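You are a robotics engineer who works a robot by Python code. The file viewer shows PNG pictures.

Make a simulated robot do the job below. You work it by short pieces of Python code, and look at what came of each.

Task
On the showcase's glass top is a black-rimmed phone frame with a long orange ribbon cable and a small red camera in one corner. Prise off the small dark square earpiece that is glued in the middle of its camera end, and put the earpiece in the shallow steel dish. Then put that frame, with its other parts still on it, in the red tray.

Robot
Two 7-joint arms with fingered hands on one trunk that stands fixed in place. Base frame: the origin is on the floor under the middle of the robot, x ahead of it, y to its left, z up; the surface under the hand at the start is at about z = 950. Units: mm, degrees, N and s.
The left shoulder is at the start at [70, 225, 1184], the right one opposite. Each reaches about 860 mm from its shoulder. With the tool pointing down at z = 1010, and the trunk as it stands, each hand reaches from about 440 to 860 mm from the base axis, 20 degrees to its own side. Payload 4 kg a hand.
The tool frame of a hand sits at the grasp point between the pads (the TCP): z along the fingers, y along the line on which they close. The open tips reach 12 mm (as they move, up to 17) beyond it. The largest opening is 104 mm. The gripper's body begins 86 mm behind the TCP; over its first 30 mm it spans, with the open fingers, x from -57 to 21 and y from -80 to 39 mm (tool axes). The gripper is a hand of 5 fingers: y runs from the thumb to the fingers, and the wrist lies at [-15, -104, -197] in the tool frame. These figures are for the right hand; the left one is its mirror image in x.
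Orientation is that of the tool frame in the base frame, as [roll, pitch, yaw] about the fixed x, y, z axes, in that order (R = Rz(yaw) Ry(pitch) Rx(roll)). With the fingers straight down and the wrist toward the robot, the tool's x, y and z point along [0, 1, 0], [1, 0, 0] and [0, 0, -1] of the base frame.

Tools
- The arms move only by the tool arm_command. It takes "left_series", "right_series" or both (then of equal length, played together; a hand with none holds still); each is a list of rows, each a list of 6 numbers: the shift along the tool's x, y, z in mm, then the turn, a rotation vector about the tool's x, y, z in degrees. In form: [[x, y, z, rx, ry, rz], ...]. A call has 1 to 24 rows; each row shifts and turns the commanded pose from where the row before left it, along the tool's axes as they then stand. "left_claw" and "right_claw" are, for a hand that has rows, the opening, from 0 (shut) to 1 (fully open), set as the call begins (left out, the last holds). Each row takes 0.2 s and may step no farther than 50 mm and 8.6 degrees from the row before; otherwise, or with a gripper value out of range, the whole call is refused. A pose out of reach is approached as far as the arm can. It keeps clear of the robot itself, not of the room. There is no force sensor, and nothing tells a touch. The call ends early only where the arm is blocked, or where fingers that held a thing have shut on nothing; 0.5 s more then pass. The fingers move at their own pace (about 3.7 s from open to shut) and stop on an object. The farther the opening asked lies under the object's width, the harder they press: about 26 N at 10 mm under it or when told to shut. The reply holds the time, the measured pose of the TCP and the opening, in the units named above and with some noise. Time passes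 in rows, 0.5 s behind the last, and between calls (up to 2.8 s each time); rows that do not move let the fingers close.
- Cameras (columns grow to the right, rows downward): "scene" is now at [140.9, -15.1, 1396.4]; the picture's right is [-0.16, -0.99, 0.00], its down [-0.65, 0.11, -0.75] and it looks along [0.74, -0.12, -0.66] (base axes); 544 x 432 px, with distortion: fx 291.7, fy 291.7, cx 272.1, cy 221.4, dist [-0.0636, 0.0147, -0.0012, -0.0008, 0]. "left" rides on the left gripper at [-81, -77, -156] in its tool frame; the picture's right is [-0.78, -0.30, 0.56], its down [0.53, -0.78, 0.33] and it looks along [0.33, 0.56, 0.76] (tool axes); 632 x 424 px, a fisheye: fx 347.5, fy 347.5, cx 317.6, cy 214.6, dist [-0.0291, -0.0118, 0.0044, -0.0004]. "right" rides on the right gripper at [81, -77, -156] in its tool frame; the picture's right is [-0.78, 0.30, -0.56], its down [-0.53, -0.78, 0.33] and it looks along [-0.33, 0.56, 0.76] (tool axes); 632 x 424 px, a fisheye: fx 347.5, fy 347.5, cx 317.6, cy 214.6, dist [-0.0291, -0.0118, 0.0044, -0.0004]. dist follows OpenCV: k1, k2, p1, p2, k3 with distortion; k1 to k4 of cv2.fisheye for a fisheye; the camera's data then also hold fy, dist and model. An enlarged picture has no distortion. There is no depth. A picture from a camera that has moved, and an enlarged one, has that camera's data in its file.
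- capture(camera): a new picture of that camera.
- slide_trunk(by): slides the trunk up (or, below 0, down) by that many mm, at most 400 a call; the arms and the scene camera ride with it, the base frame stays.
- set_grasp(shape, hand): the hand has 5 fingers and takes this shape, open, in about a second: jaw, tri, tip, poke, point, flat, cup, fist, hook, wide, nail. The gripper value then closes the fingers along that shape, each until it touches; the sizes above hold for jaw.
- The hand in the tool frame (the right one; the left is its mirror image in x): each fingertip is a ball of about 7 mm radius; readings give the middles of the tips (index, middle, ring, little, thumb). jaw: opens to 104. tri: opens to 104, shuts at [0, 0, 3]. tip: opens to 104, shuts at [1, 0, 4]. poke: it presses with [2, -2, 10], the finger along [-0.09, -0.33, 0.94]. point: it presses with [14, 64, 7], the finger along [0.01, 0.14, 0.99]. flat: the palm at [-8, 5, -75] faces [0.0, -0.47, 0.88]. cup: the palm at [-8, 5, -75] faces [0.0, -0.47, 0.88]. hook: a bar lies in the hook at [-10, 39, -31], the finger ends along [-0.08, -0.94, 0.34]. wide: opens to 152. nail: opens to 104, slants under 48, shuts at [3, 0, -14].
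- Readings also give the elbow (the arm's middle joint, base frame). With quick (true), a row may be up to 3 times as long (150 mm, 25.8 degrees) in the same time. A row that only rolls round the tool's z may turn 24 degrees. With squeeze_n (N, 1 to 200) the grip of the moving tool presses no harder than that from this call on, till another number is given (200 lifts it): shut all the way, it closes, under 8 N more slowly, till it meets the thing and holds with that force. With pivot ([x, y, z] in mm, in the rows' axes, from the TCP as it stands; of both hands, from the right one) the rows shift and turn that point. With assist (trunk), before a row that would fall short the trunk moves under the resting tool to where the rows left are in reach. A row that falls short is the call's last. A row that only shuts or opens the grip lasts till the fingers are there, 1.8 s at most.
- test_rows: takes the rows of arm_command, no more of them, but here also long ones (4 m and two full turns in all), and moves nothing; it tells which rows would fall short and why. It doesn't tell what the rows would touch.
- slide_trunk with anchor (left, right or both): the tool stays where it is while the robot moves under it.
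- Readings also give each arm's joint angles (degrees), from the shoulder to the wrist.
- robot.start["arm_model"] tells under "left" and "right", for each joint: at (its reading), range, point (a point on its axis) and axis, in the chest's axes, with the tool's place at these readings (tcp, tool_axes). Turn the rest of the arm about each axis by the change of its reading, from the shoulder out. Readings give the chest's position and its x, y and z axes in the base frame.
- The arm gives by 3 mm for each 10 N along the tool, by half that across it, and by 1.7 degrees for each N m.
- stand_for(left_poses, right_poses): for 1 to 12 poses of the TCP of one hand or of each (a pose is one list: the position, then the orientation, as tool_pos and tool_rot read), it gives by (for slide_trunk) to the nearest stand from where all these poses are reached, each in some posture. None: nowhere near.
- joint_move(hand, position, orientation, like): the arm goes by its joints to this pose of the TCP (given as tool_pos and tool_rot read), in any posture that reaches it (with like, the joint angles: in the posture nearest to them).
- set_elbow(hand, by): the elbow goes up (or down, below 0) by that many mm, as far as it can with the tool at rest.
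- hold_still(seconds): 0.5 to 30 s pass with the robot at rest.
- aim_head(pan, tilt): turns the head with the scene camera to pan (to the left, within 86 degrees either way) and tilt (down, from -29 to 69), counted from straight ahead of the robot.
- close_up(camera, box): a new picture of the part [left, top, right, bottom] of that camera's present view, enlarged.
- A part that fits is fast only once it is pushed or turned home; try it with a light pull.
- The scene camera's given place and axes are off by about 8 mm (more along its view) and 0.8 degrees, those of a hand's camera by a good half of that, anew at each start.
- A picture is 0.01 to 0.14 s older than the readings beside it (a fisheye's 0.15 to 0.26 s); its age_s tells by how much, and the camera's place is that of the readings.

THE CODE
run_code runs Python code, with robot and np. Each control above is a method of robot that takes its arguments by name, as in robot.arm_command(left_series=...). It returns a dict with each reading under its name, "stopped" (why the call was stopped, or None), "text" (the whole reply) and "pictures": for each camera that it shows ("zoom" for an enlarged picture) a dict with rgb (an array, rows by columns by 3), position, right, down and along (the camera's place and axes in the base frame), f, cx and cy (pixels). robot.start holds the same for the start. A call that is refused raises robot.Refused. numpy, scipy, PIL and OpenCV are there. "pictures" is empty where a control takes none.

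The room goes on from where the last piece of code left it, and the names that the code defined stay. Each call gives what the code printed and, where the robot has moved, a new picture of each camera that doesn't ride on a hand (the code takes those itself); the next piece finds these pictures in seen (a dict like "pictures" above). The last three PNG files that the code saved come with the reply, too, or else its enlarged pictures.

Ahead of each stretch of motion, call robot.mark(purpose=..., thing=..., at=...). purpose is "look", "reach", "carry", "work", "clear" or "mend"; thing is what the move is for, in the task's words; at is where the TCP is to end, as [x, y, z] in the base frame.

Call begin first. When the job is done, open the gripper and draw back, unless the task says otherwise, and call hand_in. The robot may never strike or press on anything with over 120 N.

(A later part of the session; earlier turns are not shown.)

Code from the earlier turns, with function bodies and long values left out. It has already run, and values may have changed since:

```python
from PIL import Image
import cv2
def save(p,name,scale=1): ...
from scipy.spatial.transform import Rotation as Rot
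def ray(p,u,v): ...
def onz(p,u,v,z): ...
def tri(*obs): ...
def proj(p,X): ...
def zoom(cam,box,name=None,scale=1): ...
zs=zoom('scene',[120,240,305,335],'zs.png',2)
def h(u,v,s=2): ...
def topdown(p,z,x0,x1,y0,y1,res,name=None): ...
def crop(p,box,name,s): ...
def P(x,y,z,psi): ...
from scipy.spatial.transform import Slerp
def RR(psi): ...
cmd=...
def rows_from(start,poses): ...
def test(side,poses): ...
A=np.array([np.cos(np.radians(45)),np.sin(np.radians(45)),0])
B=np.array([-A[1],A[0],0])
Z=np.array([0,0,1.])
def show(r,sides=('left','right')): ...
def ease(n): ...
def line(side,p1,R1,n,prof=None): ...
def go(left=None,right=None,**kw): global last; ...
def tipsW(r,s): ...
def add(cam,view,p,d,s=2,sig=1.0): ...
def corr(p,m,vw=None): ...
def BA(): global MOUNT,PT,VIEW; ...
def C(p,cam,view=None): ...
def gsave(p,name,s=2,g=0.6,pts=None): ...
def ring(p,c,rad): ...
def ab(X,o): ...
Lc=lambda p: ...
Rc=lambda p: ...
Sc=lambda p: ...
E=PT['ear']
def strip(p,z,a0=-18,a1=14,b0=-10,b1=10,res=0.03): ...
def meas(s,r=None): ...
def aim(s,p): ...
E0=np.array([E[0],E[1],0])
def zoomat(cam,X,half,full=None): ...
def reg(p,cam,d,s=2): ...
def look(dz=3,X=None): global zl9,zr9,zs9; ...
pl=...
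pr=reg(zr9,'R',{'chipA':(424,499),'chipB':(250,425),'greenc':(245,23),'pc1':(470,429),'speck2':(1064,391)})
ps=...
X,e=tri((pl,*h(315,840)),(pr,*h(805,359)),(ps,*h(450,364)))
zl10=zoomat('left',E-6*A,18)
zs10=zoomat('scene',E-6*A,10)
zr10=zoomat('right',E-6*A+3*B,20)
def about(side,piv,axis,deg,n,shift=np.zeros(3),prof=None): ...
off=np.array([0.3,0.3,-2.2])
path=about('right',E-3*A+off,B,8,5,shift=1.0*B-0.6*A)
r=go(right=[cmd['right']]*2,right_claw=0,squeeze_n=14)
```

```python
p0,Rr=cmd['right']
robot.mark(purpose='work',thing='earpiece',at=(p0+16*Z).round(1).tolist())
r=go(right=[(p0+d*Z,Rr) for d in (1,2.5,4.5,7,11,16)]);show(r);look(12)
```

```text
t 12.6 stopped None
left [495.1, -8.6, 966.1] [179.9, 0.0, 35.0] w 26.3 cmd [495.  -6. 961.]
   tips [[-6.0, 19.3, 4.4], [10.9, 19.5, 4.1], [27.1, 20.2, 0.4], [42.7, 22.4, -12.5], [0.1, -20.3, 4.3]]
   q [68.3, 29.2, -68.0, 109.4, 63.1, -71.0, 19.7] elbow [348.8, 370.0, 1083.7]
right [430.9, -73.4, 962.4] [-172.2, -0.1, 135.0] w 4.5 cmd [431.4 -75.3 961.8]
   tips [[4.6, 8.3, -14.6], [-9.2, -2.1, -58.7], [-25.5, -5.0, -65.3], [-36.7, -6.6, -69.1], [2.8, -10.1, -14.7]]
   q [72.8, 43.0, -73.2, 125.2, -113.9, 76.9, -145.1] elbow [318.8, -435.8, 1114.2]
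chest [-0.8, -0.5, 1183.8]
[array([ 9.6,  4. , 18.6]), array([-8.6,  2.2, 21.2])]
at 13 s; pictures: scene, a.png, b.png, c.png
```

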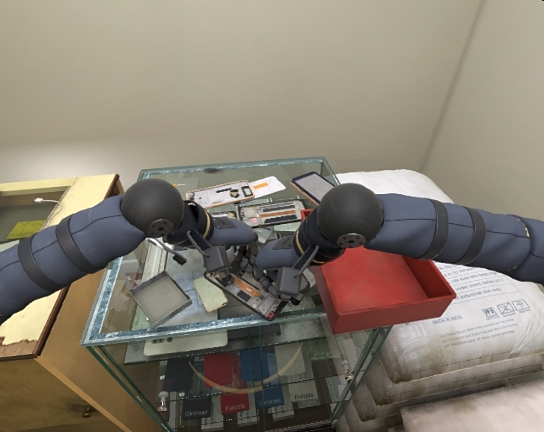

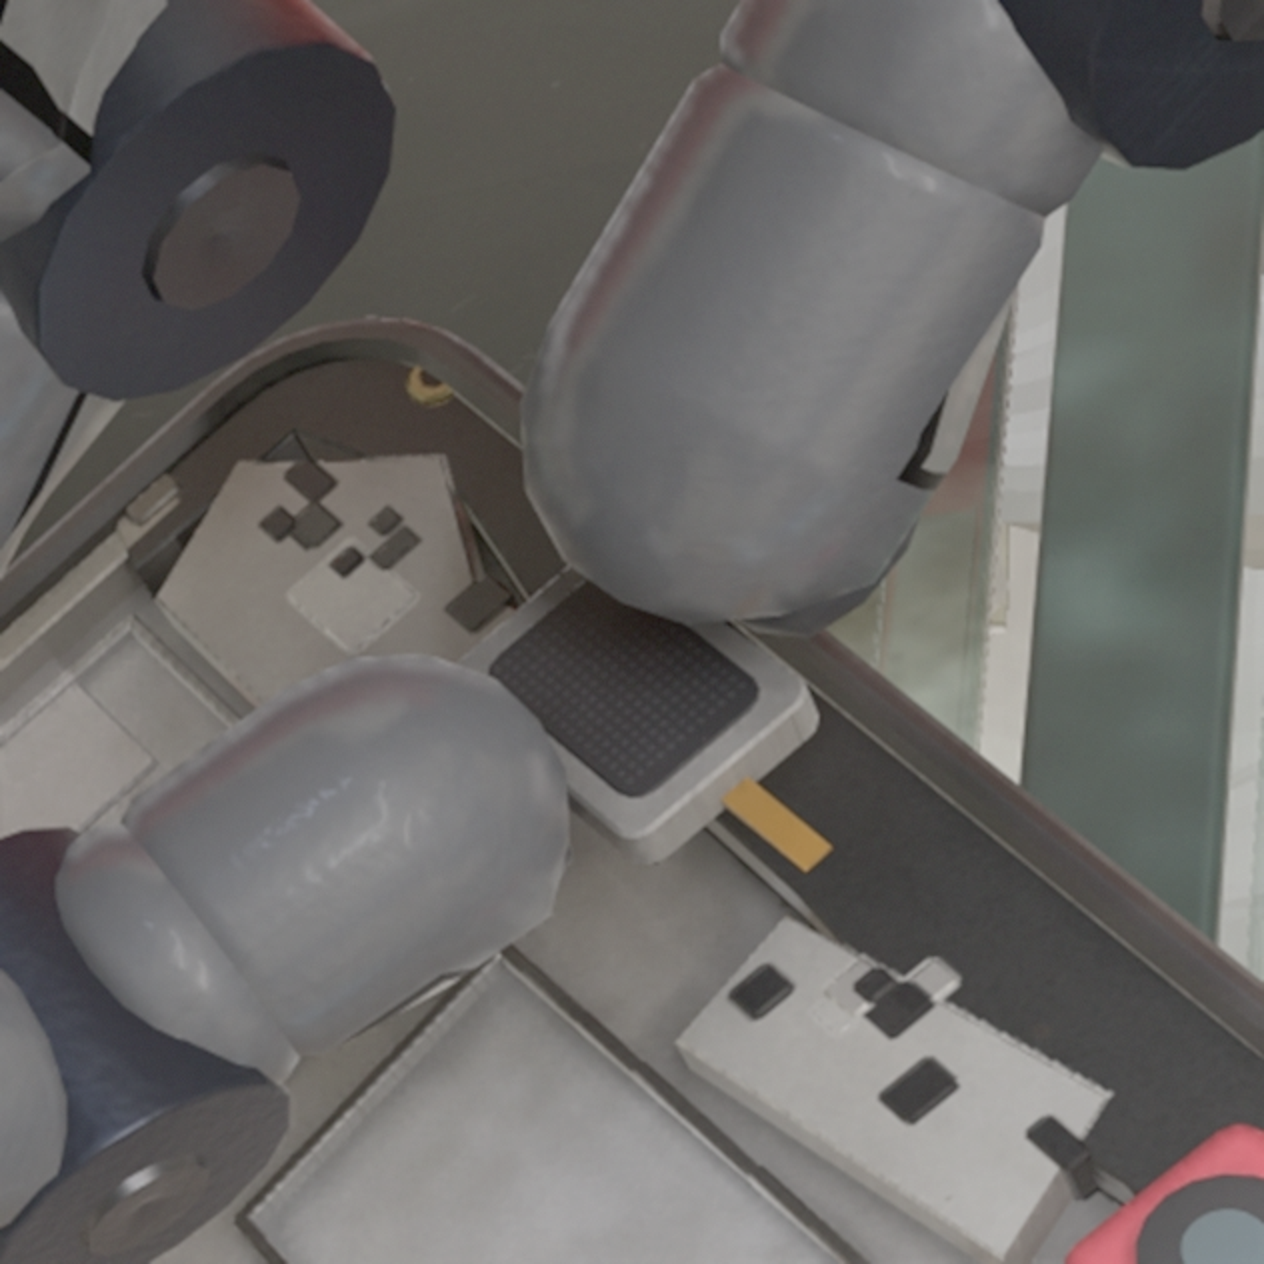

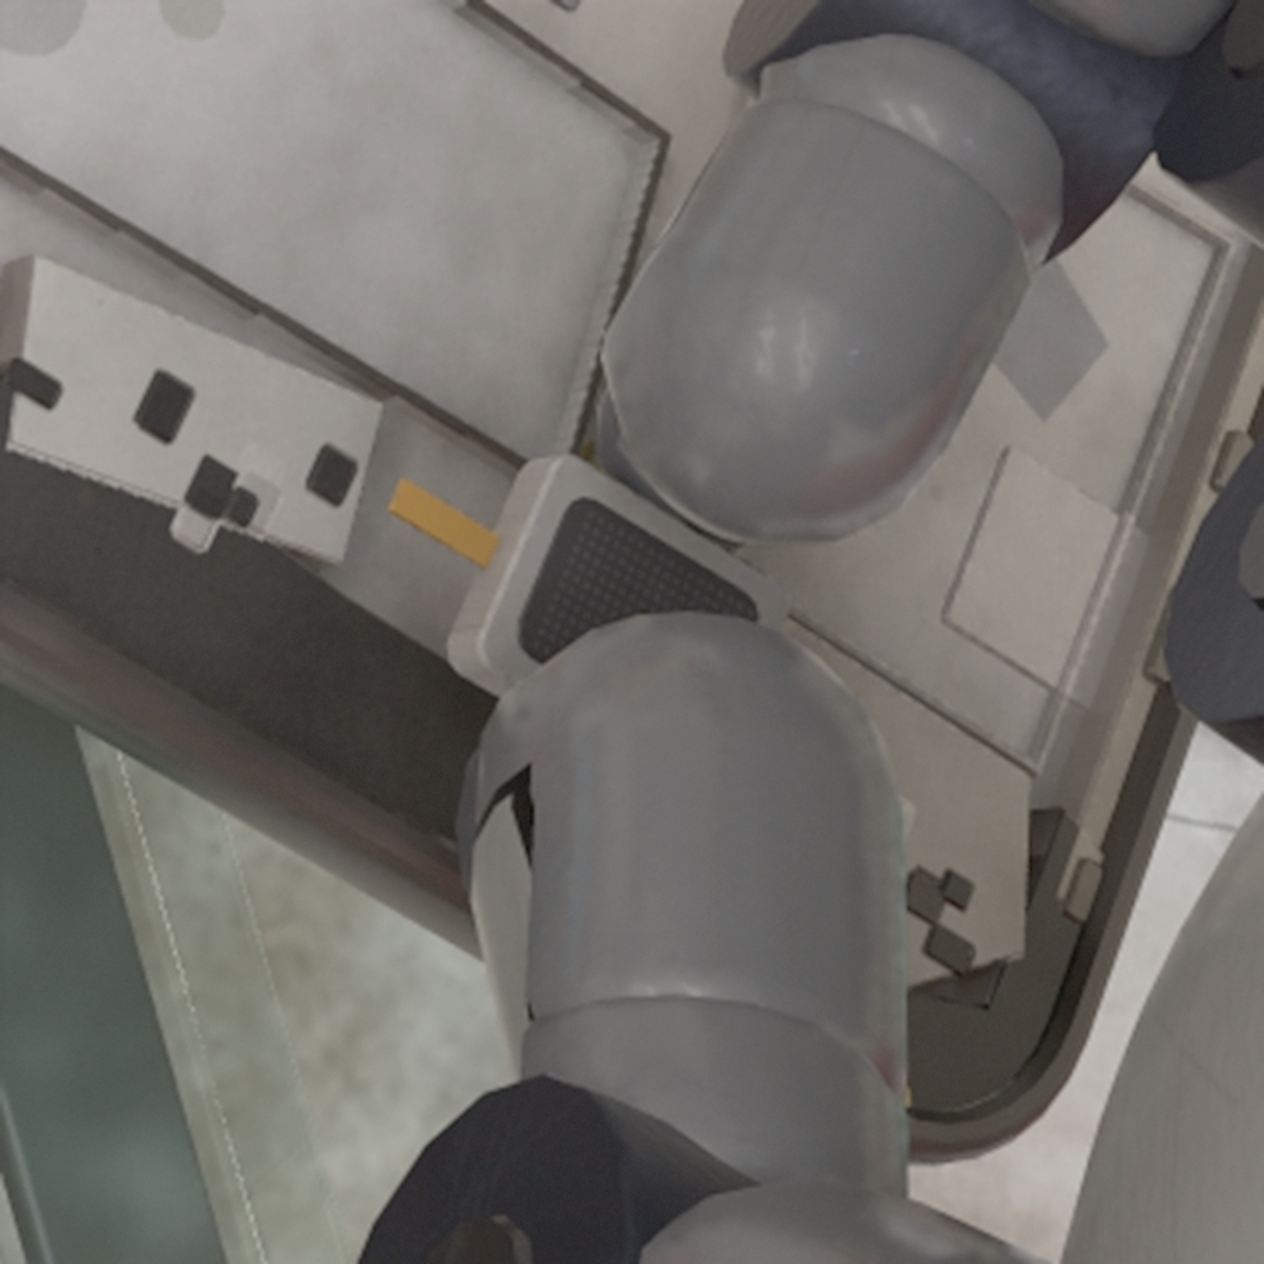

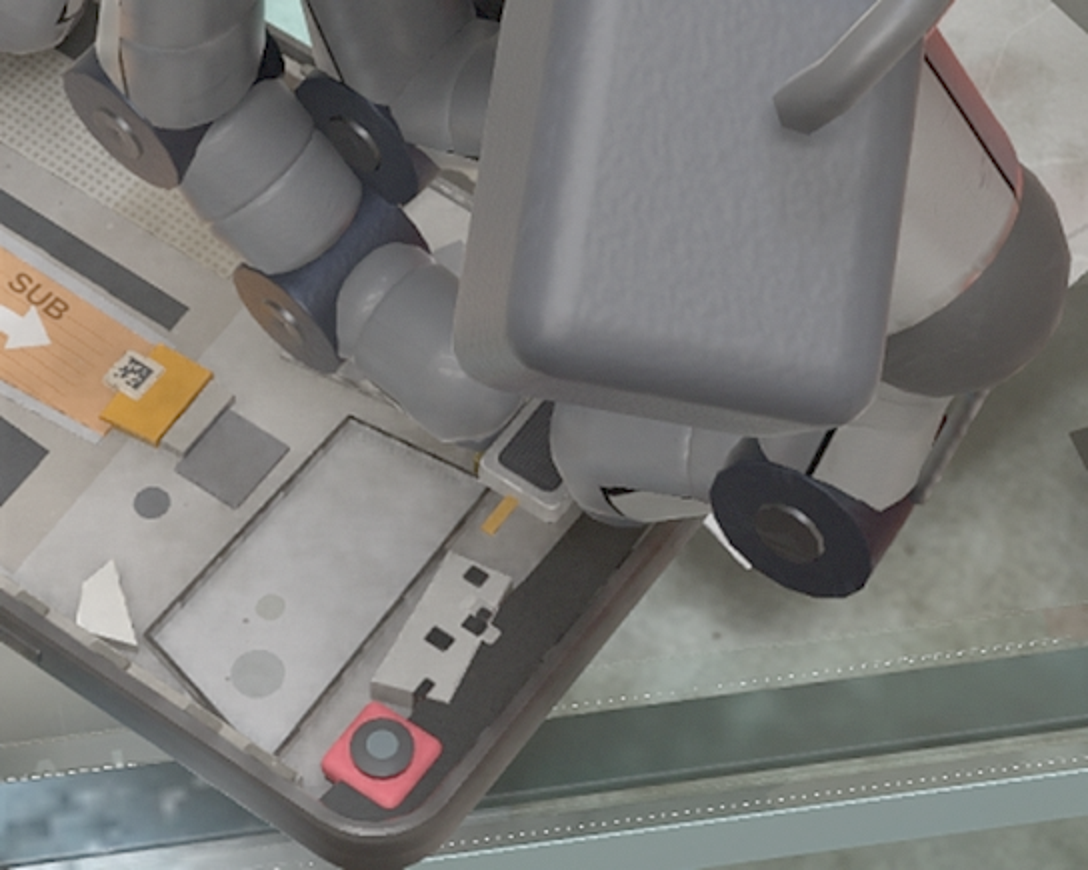

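```python
pl=reg(zl9,'L',{'chipA':(761,991),'chipB':(918,1089),'pc1':(678,1043)})
pr=reg(zr9,'R',{'chipA':(332,474),'chipB':(164,405),'pc1':(383,402),'pu3':(990,352)}) if False else reg(zr9,'R',{'chipA':(332,474),'chipB':(164,405),'pc1':(383,402)})
ps=reg(zs9,'S',{'chipA':(475,575),'chipB':(439,638),'greenc':(270,607),'cam':(381,744),'darkc':(151,502),'qro':(134,374)})
pm,Rm_=meas('right');T=lambda X:Rm_.inv().apply(X-pm)
X,e=tri((pl,*h(820,859)),(pr,*h(395,494)),(ps,*h(490,530)));print('tab end',T(X),e)
X,e=tri((pl,*h(632,797)),(pr,*h(575,500)));print('mesh corner',T(X),e)
X,e=tri((pl,*h(760,692)),(pr,*h(520,650)));print('mesh corner2',T(X),e)
def onx(p,uv,x):
    o,d=ray(p,*h(*uv));o=T(o);d=Rm_.inv().apply(d);return o+d*(x-o[0])/d[0]
for x in (8,10,12): print(x,'DIP',onx(ps,(285,316),x),'PIP',onx(ps,(113,128),x),'IP',onx(ps,(790,533),x))
print('DIP',T(tri((pl,*h(150,1205)),(ps,*h(285,316)))[0]))
D=np.array([PT['dish'+k] for k in 'ABCD']);Dc=D.mean(0);print(Dc)
# dish floor: inner bottom corner A and outer bottom corners
for uv,k in (((281,352),'dishA'),((433,522),'dishB'),((214,677),'dishC')):
    o,d=ray(Sc(zs),*h(*uv));t=np.linalg.lstsq(d[:2,None],PT[k][:2]-o[:2],rcond=None)[0][0];print(k,o+t*d)
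Rn=robot.capture(camera='right')['pictures']['right'];Ln=robot.capture(camera='left')['pictures']['left']
save(Rn,'a.png',1.5);save(Ln,'b.png',1.5)
```

```text
L reg [-0.5 -0.6  0.2 -0.1  0.  -0.1] rms 0.76
R reg [-0.3 -0.7 -0.5 -0.1  0.1 -0.1] rms 0.81
S reg [-0. -0. -0.  0.  0. -0.] rms 0.23
tab end [12.5 -2.  -6.5] [0.8 0.5 0.8]
mesh corner [ 5.7  0.9 -7.2] [0.3 0.3]
mesh corner2 [ 5.4 -5.2 -5.9] [0.5 0.5]
8 DIP [  8.   24.6 -17.9] PIP [  8.   43.5 -34.2] IP [  8.  -34.7 -24.3]
10 DIP [ 10.   22.6 -21.2] PIP [ 10.   41.3 -37.4] IP [ 10.  -36.2 -27.5]
12 DIP [ 12.   20.6 -24.5] PIP [ 12.   39.1 -40.5] IP [ 12.  -37.7 -30.7]
DIP [  9.4  24.1 -18.5]
[468.4 131.2 964.3]
dishA [524.1 129.  952.3]
dishB [452.2  77.1 951.9]
dishC [412.1 134.1 951.2]
at 13 s; pictures: a.png, b.png
```

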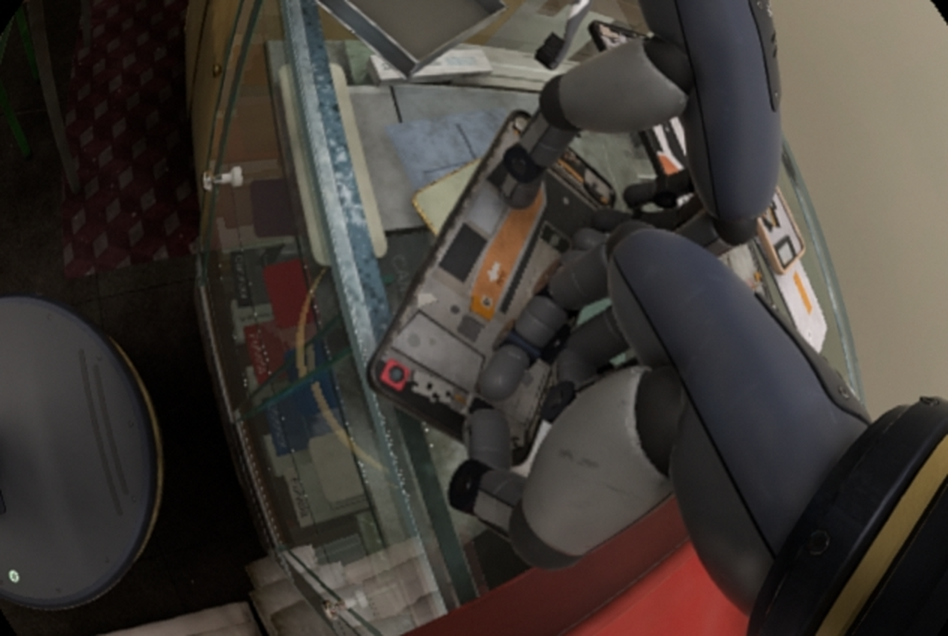

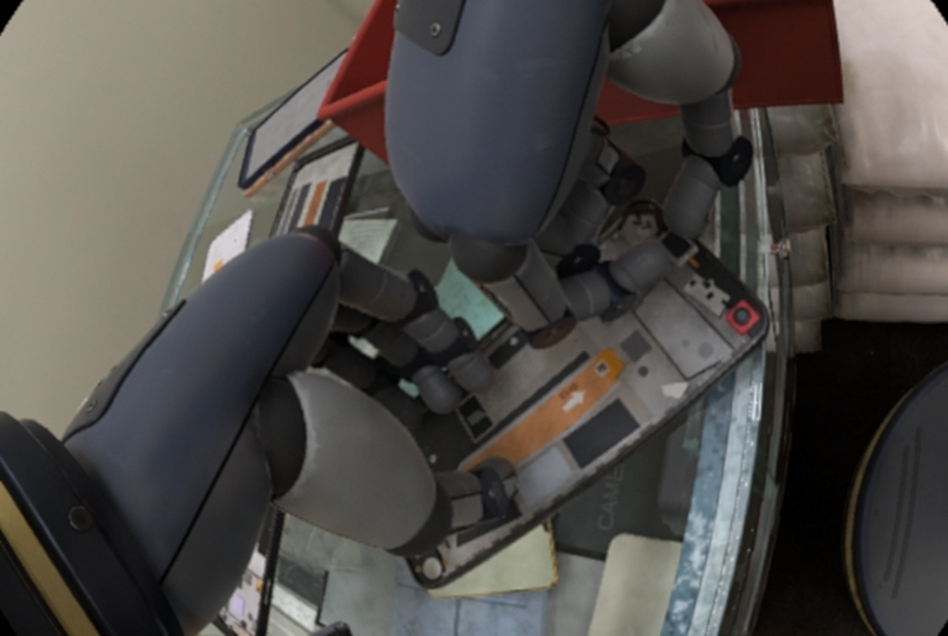

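```python
def sm(t,a,b):
    x=np.clip((t-a)/(b-a),0,1);return 0.5-0.5*np.cos(np.pi*x)
def arc(side,p1,R1,n,ztop,up=(0,.35),mv=(.15,.85),dn=(.65,1),rot=None):
    p0,R0_=cmd[side];p1=np.array(p1,float);sl=Slerp([0,1],Rot.concatenate([R0_,R1]));out=[]
    for t in np.arange(1,n+1)/n:
        k=sm(t,*mv);p=p0+(p1-p0)*k;p[2]=p0[2]+(ztop-p0[2])*sm(t,*up)+(p1[2]-ztop)*sm(t,*dn)
        out.append((p,sl(float(sm(t,*(rot or mv))))))
    return out
Rd=Rot.from_euler('z',-45,degrees=True)*cmd['right'][1]
pd=np.array([Dc[0]-5,Dc[1]-3.5,948.0])
rp=arc('right',pd,Rd,22,990,up=(0,.35),mv=(.18,.82),dn=(.66,1))
lp=arc('left',(570,340,1120),RR(-25),22,1120,up=(0,.6),mv=(.1,.75))
for s,pp in (('right',rp),('left',lp)):
    rw=np.array(rows_from(cmd[s],pp));print(s,np.linalg.norm(rw[:,:3],axis=1).max(),np.linalg.norm(rw[:,3:],axis=1).max())
for a,b in zip(rp,lp): print(a[0],b[0],np.linalg.norm(a[0]+a[1].apply([81,-77,-156])-b[0]-b[1].apply([-81,-77,-156])).round())
print(robot.test_rows(left_series=rows_from(cmd['left'],lp),right_series=rows_from(cmd['right'],rp))['text'])
```

```text
right 22.73447800018448 4.9787487730098965
left 41.74024928639658 3.2869682858989795
[431.4 -75.3 963. ] [495.   -6.  963.2] 84.0
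[431.4 -75.3 966.2] [495.   -6.  969.8] 84.0
[431.4 -75.3 971.1] [495.6  -3.3 980.4] 86.0
[431.4 -75.3 976.8] [497.9   7.4 994.4] 95.0
[431.8 -72.6 982.3] [ 501.9   25.8 1011. ] 107.0
[433.  -65.  986.7] [ 507.4   50.9 1029.2] 121.0
[434.9 -52.8 989.4] [ 514.    81.6 1048.1] 135.0
[437.4 -36.8 990. ] [ 521.6  116.5 1066.5] 150.0
[440.5 -17.6 990. ] [ 529.6  153.7 1083.5] 163.0
[443.8   3.7 990. ] [ 537.9  191.6 1098. ] 174.0
[447.4  26.2 990. ] [ 545.8  228.4 1109.3] 182.0
[450.9  48.6 990. ] [ 553.1  262.1 1116.8] 185.0
[454.3  70.  990. ] [ 559.5  291.3 1119.9] 185.0
[457.3  89.2 990. ] [ 564.5  314.6 1120. ] 181.0
[459.8 105.2 989.6] [ 568.   330.7 1120. ] 177.0
[461.7 117.3 986.1] [ 569.8  339.  1120. ] 173.0
[462.9 124.9 979.6] [ 570.  340. 1120.] 172.0
[463.4 127.7 971.3] [ 570.  340. 1120.] 176.0
[463.4 127.7 962.6] [ 570.  340. 1120.] 183.0
[463.4 127.7 955. ] [ 570.  340. 1120.] 189.0
[463.4 127.7 949.8] [ 570.  340. 1120.] 194.0
[463.4 127.7 948. ] [ 570.  340. 1120.] 195.0
every row is in reach
left fingertips at the last pose, as now bent (base frame): [[584.0, 326.0, 1116.0], [592.0, 341.0, 1116.0], [599.0, 356.0, 1120.0], [607.0, 369.0, 1133.0], [551.0, 348.0, 1117.0]]
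right fingertips at the last pose, as now bent (base frame): [[474.0, 132.0, 961.0], [470.0, 119.0, 1008.0], [468.0, 103.0, 1014.0], [467.0, 91.0, 1019.0], [455.0, 131.0, 965.0]]
at 13 s; pictures: scene
```

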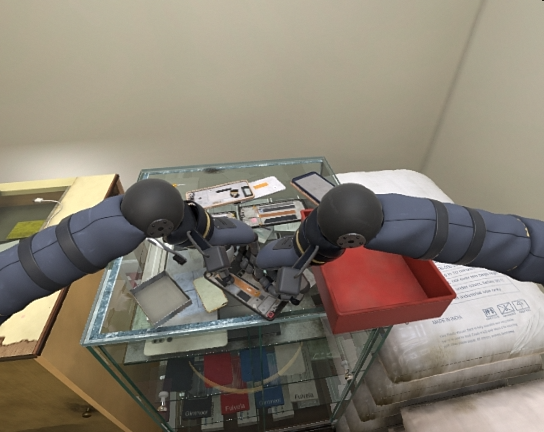

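```python
robot.mark(purpose='carry',thing='earpiece',at=pd.round(1).tolist())
r=go(left=lp,right=rp);show(r)
Xe=meas('right')[0]+meas('right')[1].apply([1.5,-1.5,-5]);print(Xe)
zr9=zoomat('right',Xe,110);gsave(zr9,'b.png')
zs9=zoomat('scene',Xe,45);gsave(zs9,'c.png')
Ln=robot.capture(camera='left')['pictures']['left'];print(proj(C(Ln,'L'),Xe))
zl9=zoomat('left',Xe,50,Ln);gsave(zl9,'a.png')
```

```text
t 17.8 stopped None
left [569.4, 340.3, 1120.5] [180.0, 0.0, 65.1] w 27.1 cmd [ 570.  340. 1120.]
   tips [[-6.8, 19.8, 4.8], [10.9, 19.5, 4.1], [27.1, 20.2, 0.4], [42.7, 22.4, -12.5], [0.1, -20.3, 4.3]]
   q [78.2, 62.4, -49.5, 94.2, 83.9, -83.2, 3.3] elbow [236.1, 509.4, 1160.9]
right [463.7, 127.1, 949.8] [-172.0, 0.2, 90.6] w 4.0 cmd [463.4 127.7 948. ]
   tips [[4.6, 8.3, -14.6], [-9.2, -2.1, -58.7], [-25.5, -5.0, -65.3], [-36.7, -6.6, -69.1], [2.8, -10.1, -14.7]]
   q [83.8, -1.1, -88.3, 94.6, -125.0, 94.5, -86.8] elbow [401.1, -197.9, 1148.0]
chest [-0.1, -1.2, 1183.9]
[462.9 128.6 955. ]
[[618.5 183.9]]
at 18 s; pictures: scene, b.png, c.png, a.png
```

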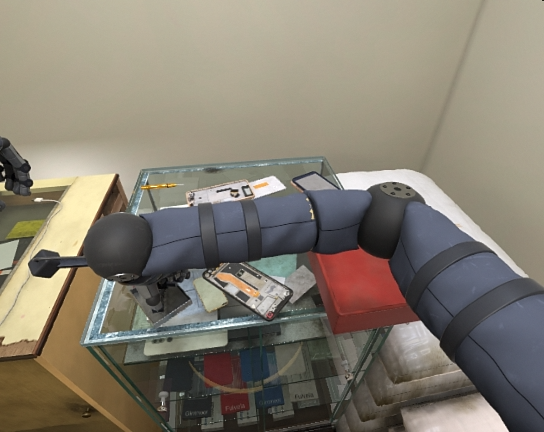

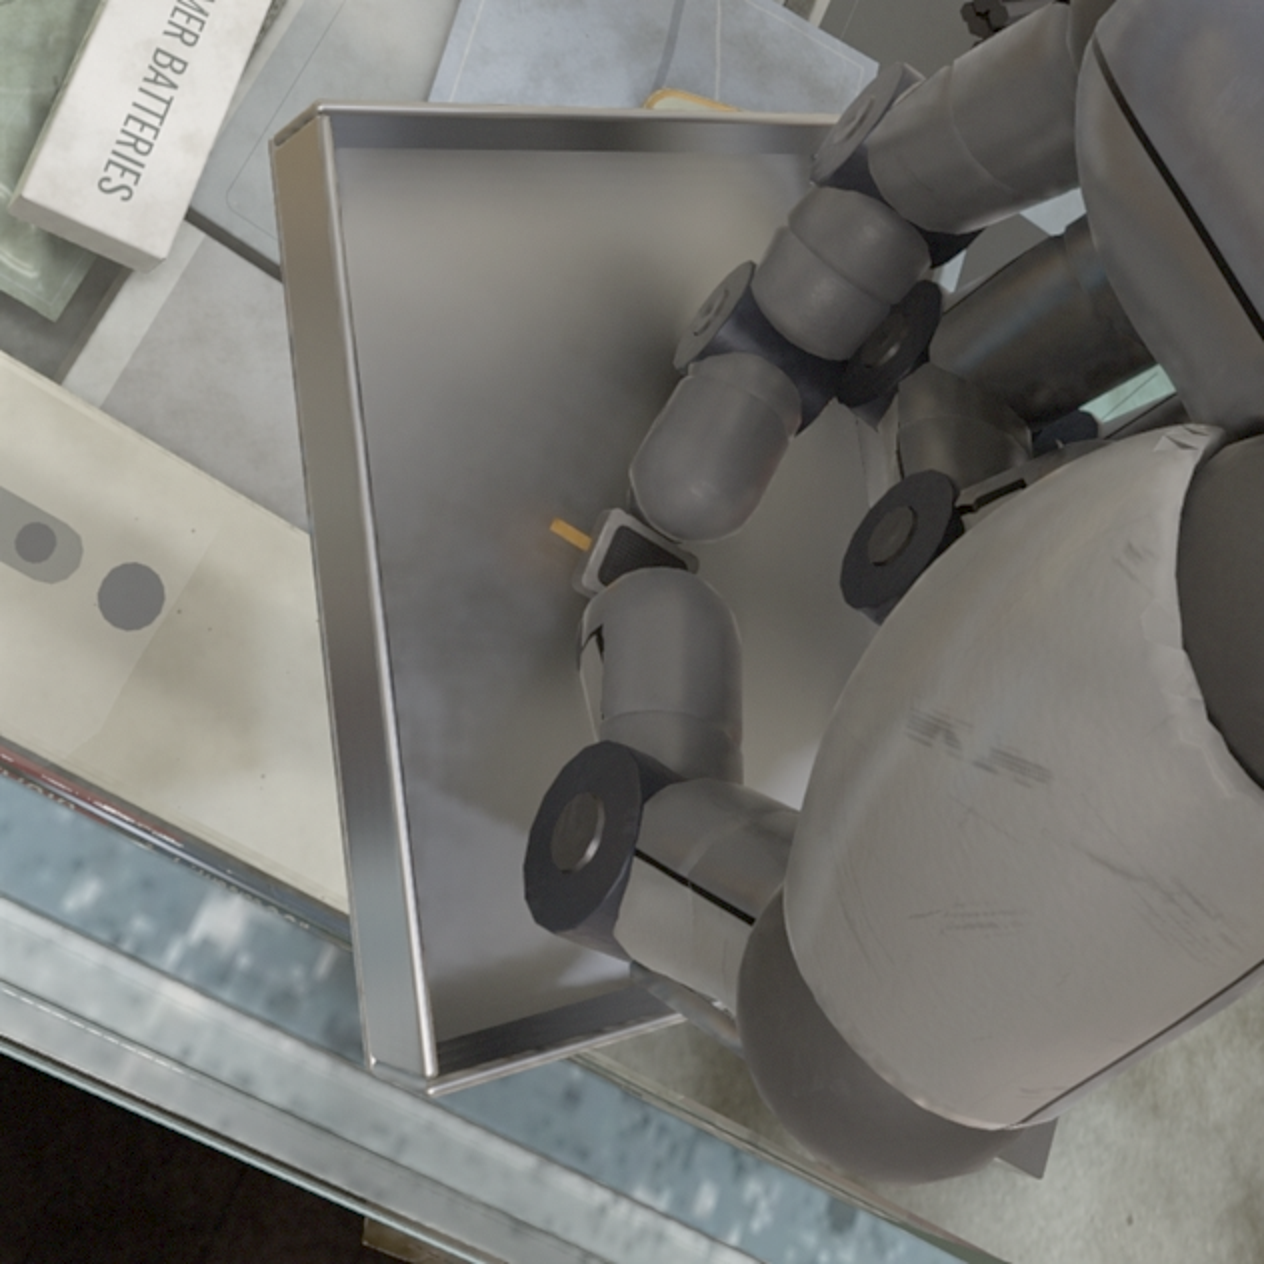

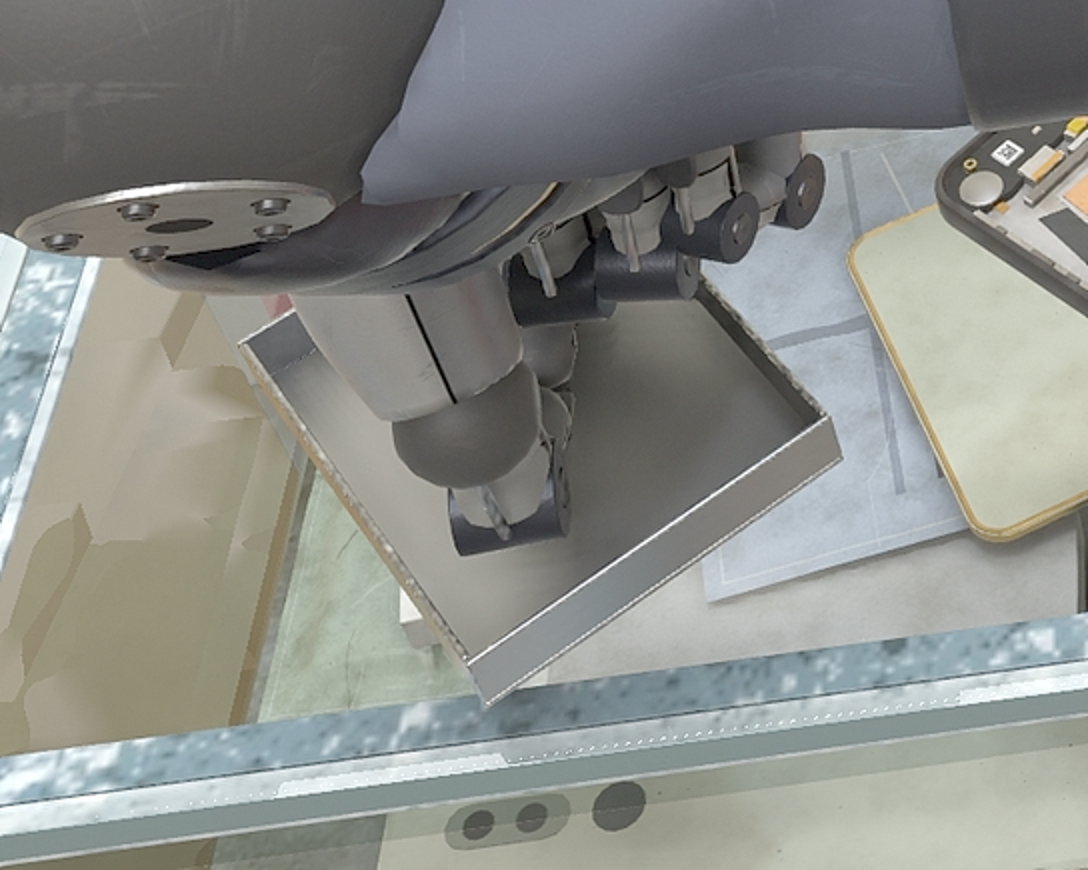

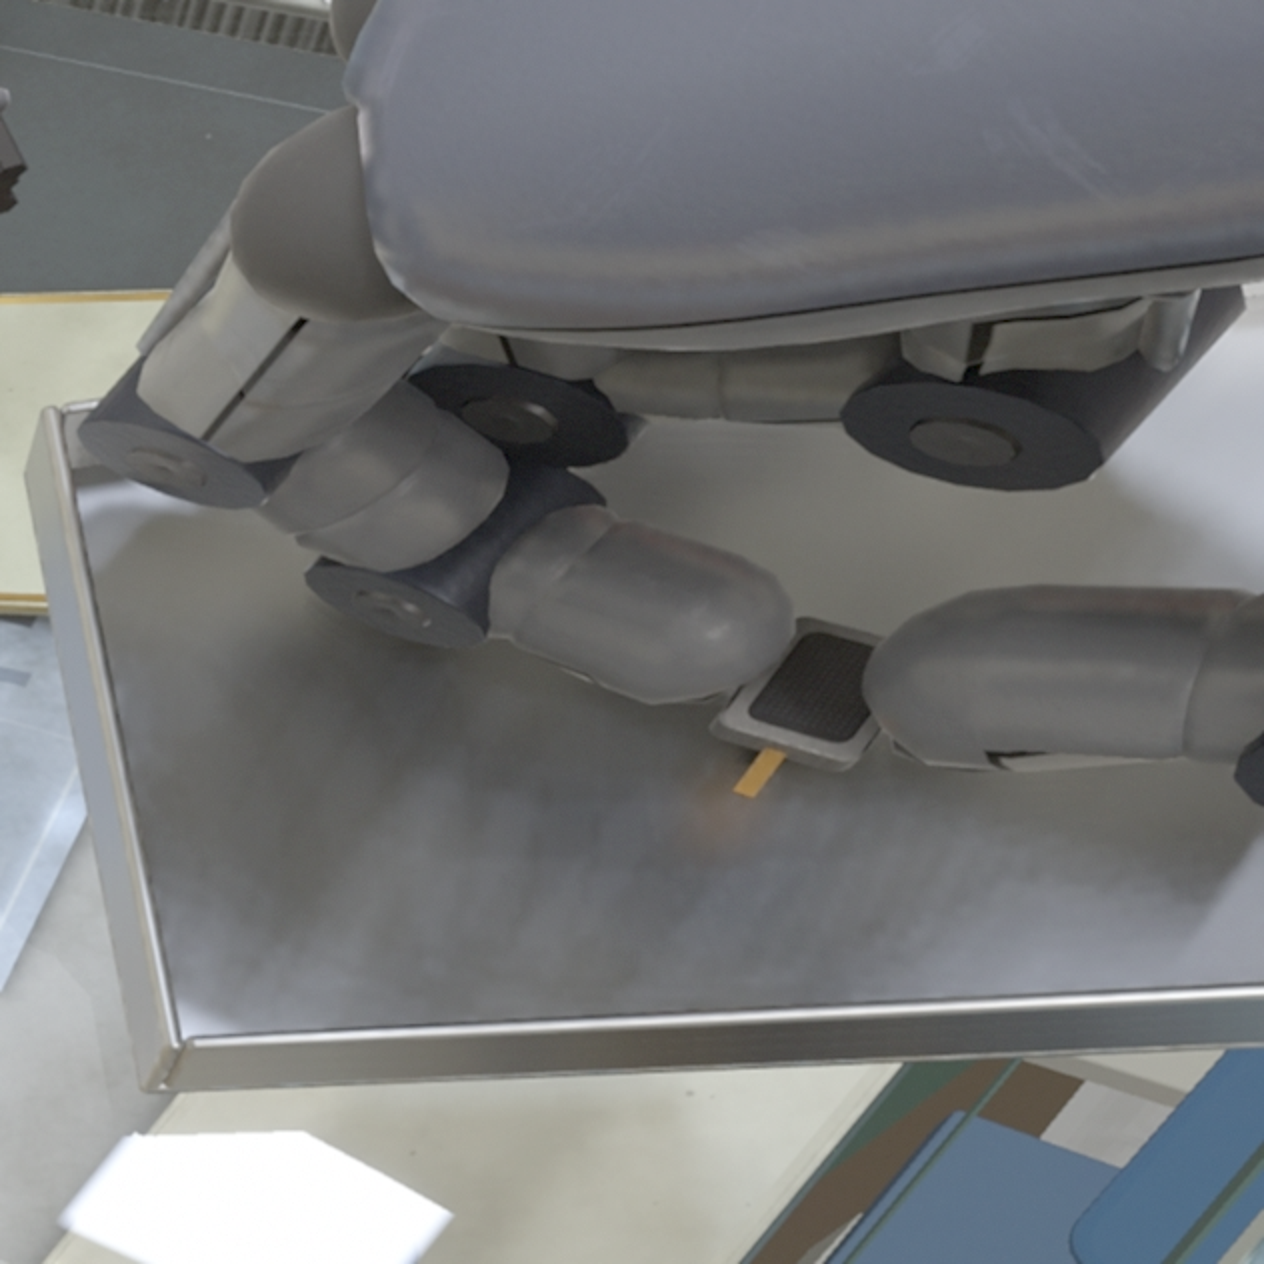

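```python
zf2=zoom('scene',[195,240,305,330])
def abview(p,z,o,a0,a1,b0,b1,res,name,g=0.6):
    aa,bb=np.meshgrid(np.arange(a0,a1,res),np.arange(b1,b0,-res))
    X=np.array([o[0],o[1],z])+aa.reshape(-1,1)*A+bb.reshape(-1,1)*B
    uv=proj(p,X).reshape(*aa.shape,2).astype(np.float32)
    im=cv2.remap((255*(p['rgb']/255.)**g).astype(np.uint8),uv[...,0],uv[...,1],cv2.INTER_CUBIC)
    for a in range(a0,a1,10): c=int((a-a0)/res);cv2.line(im,(c,0),(c,10),(255,255,0));cv2.putText(im,str(a),(c-8,22),0,.4,(255,255,0))
    for b in range(b0,b1,10): c=int((b1-b)/res);cv2.line(im,(0,c),(10,c),(255,255,0));cv2.putText(im,str(b),(12,c+4),0,.4,(255,255,0))
    Image.fromarray(im).save(name)
abview(C(zf2,'S'),956,E,-20,170,-50,50,1/6,'a.png')
Fc=E0+70*A
r=test('right',[(cmd['right'][0]+40*Z,cmd['right'][1]),(Fc+1000*Z,RR(-45)),(Fc+961*Z,RR(-45)),(Fc+1050*Z,RR(-45)),((490,-235,1050),RR(-75)),((490,-235,964),RR(-75)),((490,-235,1100),RR(-75))])
```

```text
right every row is in reach
right fingertips at the last pose, as now bent (base frame): [[496.0, -242.0, 1115.0], [481.0, -235.0, 1160.0], [465.0, -236.0, 1166.0], [453.0, -238.0, 1171.0], [490.0, -223.0, 1116.0]]
at 18 s; pictures: scene, a.png
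```

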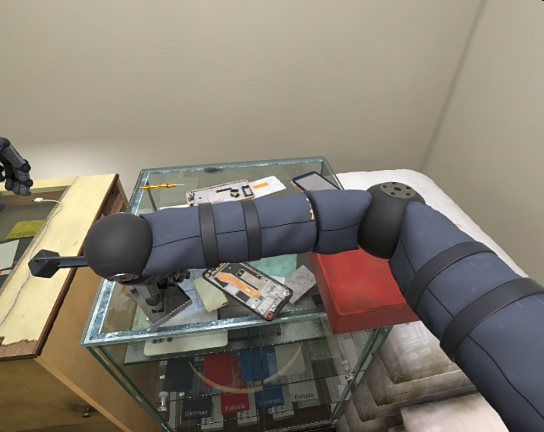

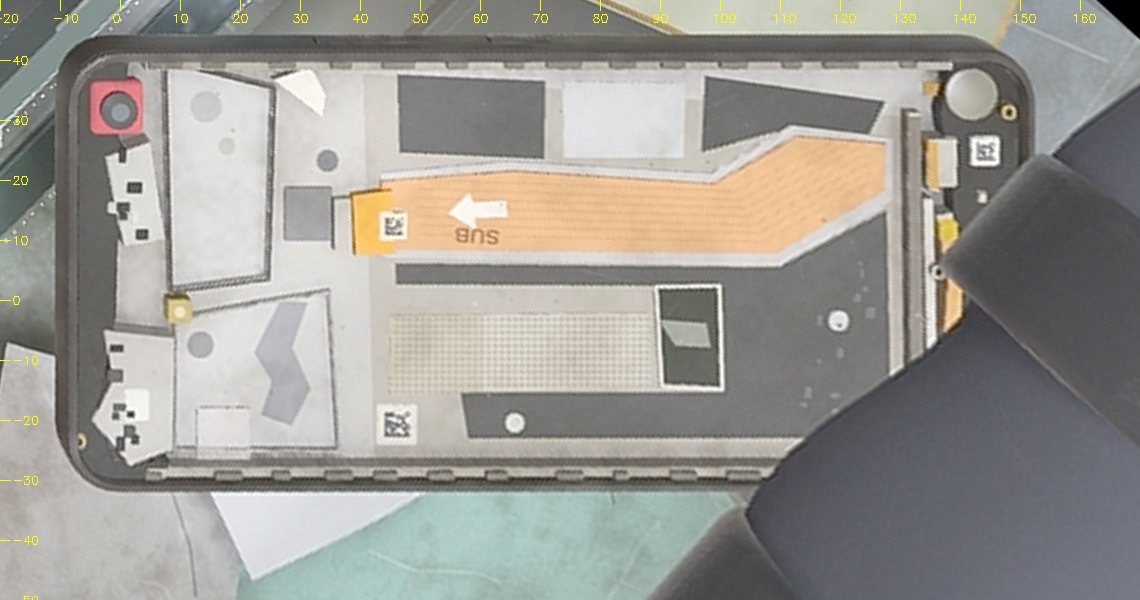

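```python
Fc=E0+70*A+3.5*B
robot.mark(purpose='clear',thing='earpiece',at=cmd['right'][0].round(1).tolist())
r=go(right=[cmd['right']],right_claw=0.13);show(r,['right'])
zr9=zoomat('right',Xe,60);gsave(zr9,'b.png')
print(r['right_gripper_width'])
```

```text
t 19.1 stopped None
right [463.8, 127.0, 949.9] [-172.0, 0.1, 90.6] w 13.7 cmd [463.4 127.7 948. ]
   tips [[3.5, 14.2, -13.9], [-8.5, -4.0, -49.3], [-24.9, -7.4, -56.9], [-37.4, -7.7, -63.6], [2.7, -15.5, -15.0]]
   q [83.8, -1.1, -88.3, 94.6, -125.0, 94.5, -86.8] elbow [401.1, -197.9, 1148.0]
chest [-0.1, -1.3, 1183.9]
13.7
at 19 s; pictures: scene, b.png
```

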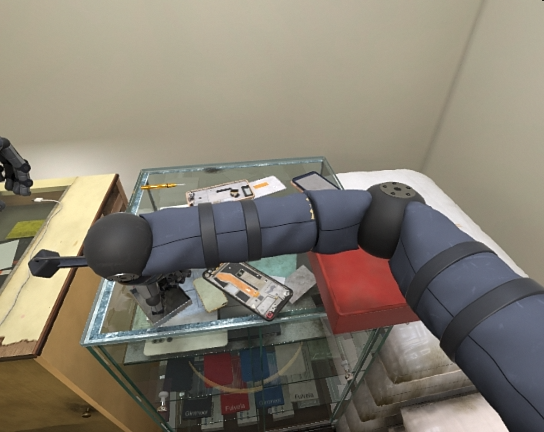

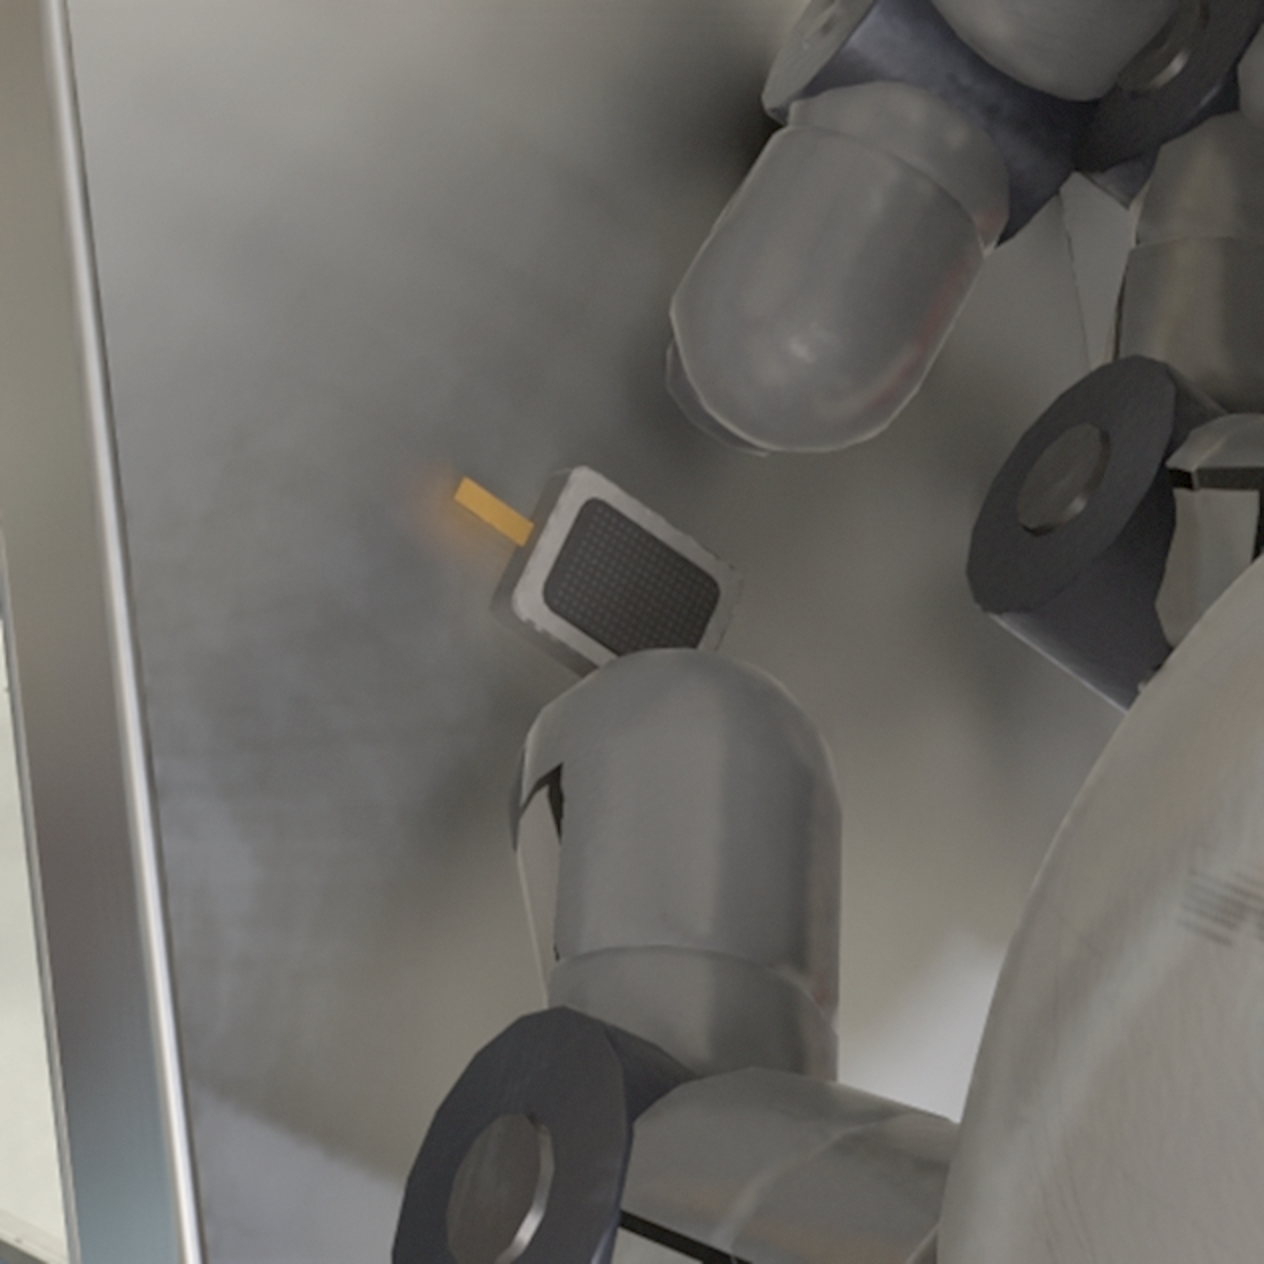

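```python
rp=arc('right',Fc+990*Z,RR(-45),14,1005,up=(0,.33),mv=(.15,1),dn=(.65,1))
rw=np.array(rows_from(cmd['right'],rp));print(np.linalg.norm(rw[:,:3],axis=1).max(),np.linalg.norm(rw[:,3:],axis=1).max())
robot.mark(purpose='reach',thing='phone frame',at=(Fc+990*Z).round(1).tolist())
r=go(right=rp,right_claw=0.9);show(r,['right'])
r=robot.set_grasp(shape='tri',hand='right');last=r;show(r,['right'])
Rn=robot.capture(camera='right')['pictures']['right'];save(Rn,'b.png',1.5)
zr11=zoomat('right',Fc+955*Z,150,Rn)
abview(C(zr11,'R'),956,E,-20,170,-60,60,1/6,'a.png')
zf2=zoom('scene',[195,240,305,330]);abview(C(zf2,'S'),956,E,-20,170,-60,60,1/6,'c.png')
print([ab(t,E0) for t in tipsW(last,'right')])
```

```text
19.468702219809455 6.007033213400307
t 22.3 stopped None
right [477.8, -20.8, 991.7] [-179.8, 0.1, 45.0] w 95.7 cmd [478.  -20.6 990. ]
   tips [[0.3, 53.9, 4.4], [-8.4, -3.8, -47.1], [-25.2, -6.9, -55.1], [-36.7, -7.4, -61.5], [-0.1, -55.0, 2.9]]
   q [105.6, 9.1, -104.8, 105.6, -102.3, 102.4, -41.5] elbow [383.9, -256.1, 1266.6]
chest [-0.2, -1.3, 1183.9]
t 23.2 stopped None
right [478.0, -20.5, 991.6] [-179.8, 0.1, 45.1] w 95.9 cmd [478.  -20.6 990. ]
   tips [[8.5, 57.4, 3.0], [-9.1, 52.4, 5.2], [-25.2, -6.9, -55.1], [-36.7, -7.4, -61.5], [0.7, -59.2, 2.1]]
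   q [105.6, 9.0, -104.8, 105.6, -102.3, 102.4, -41.6] elbow [383.9, -256.1, 1266.6]
chest [-0.1, -1.3, 1183.9]
[array([ 78.7, -53.8, 988.4]), array([ 61.1, -48.9, 986.2]), array([  45. ,   10.2, 1046.8]), array([  33.5,   10.7, 1053.2]), array([ 70.7,  62.7, 989.7])]
at 23 s; pictures: scene, b.png, a.png, c.png
```

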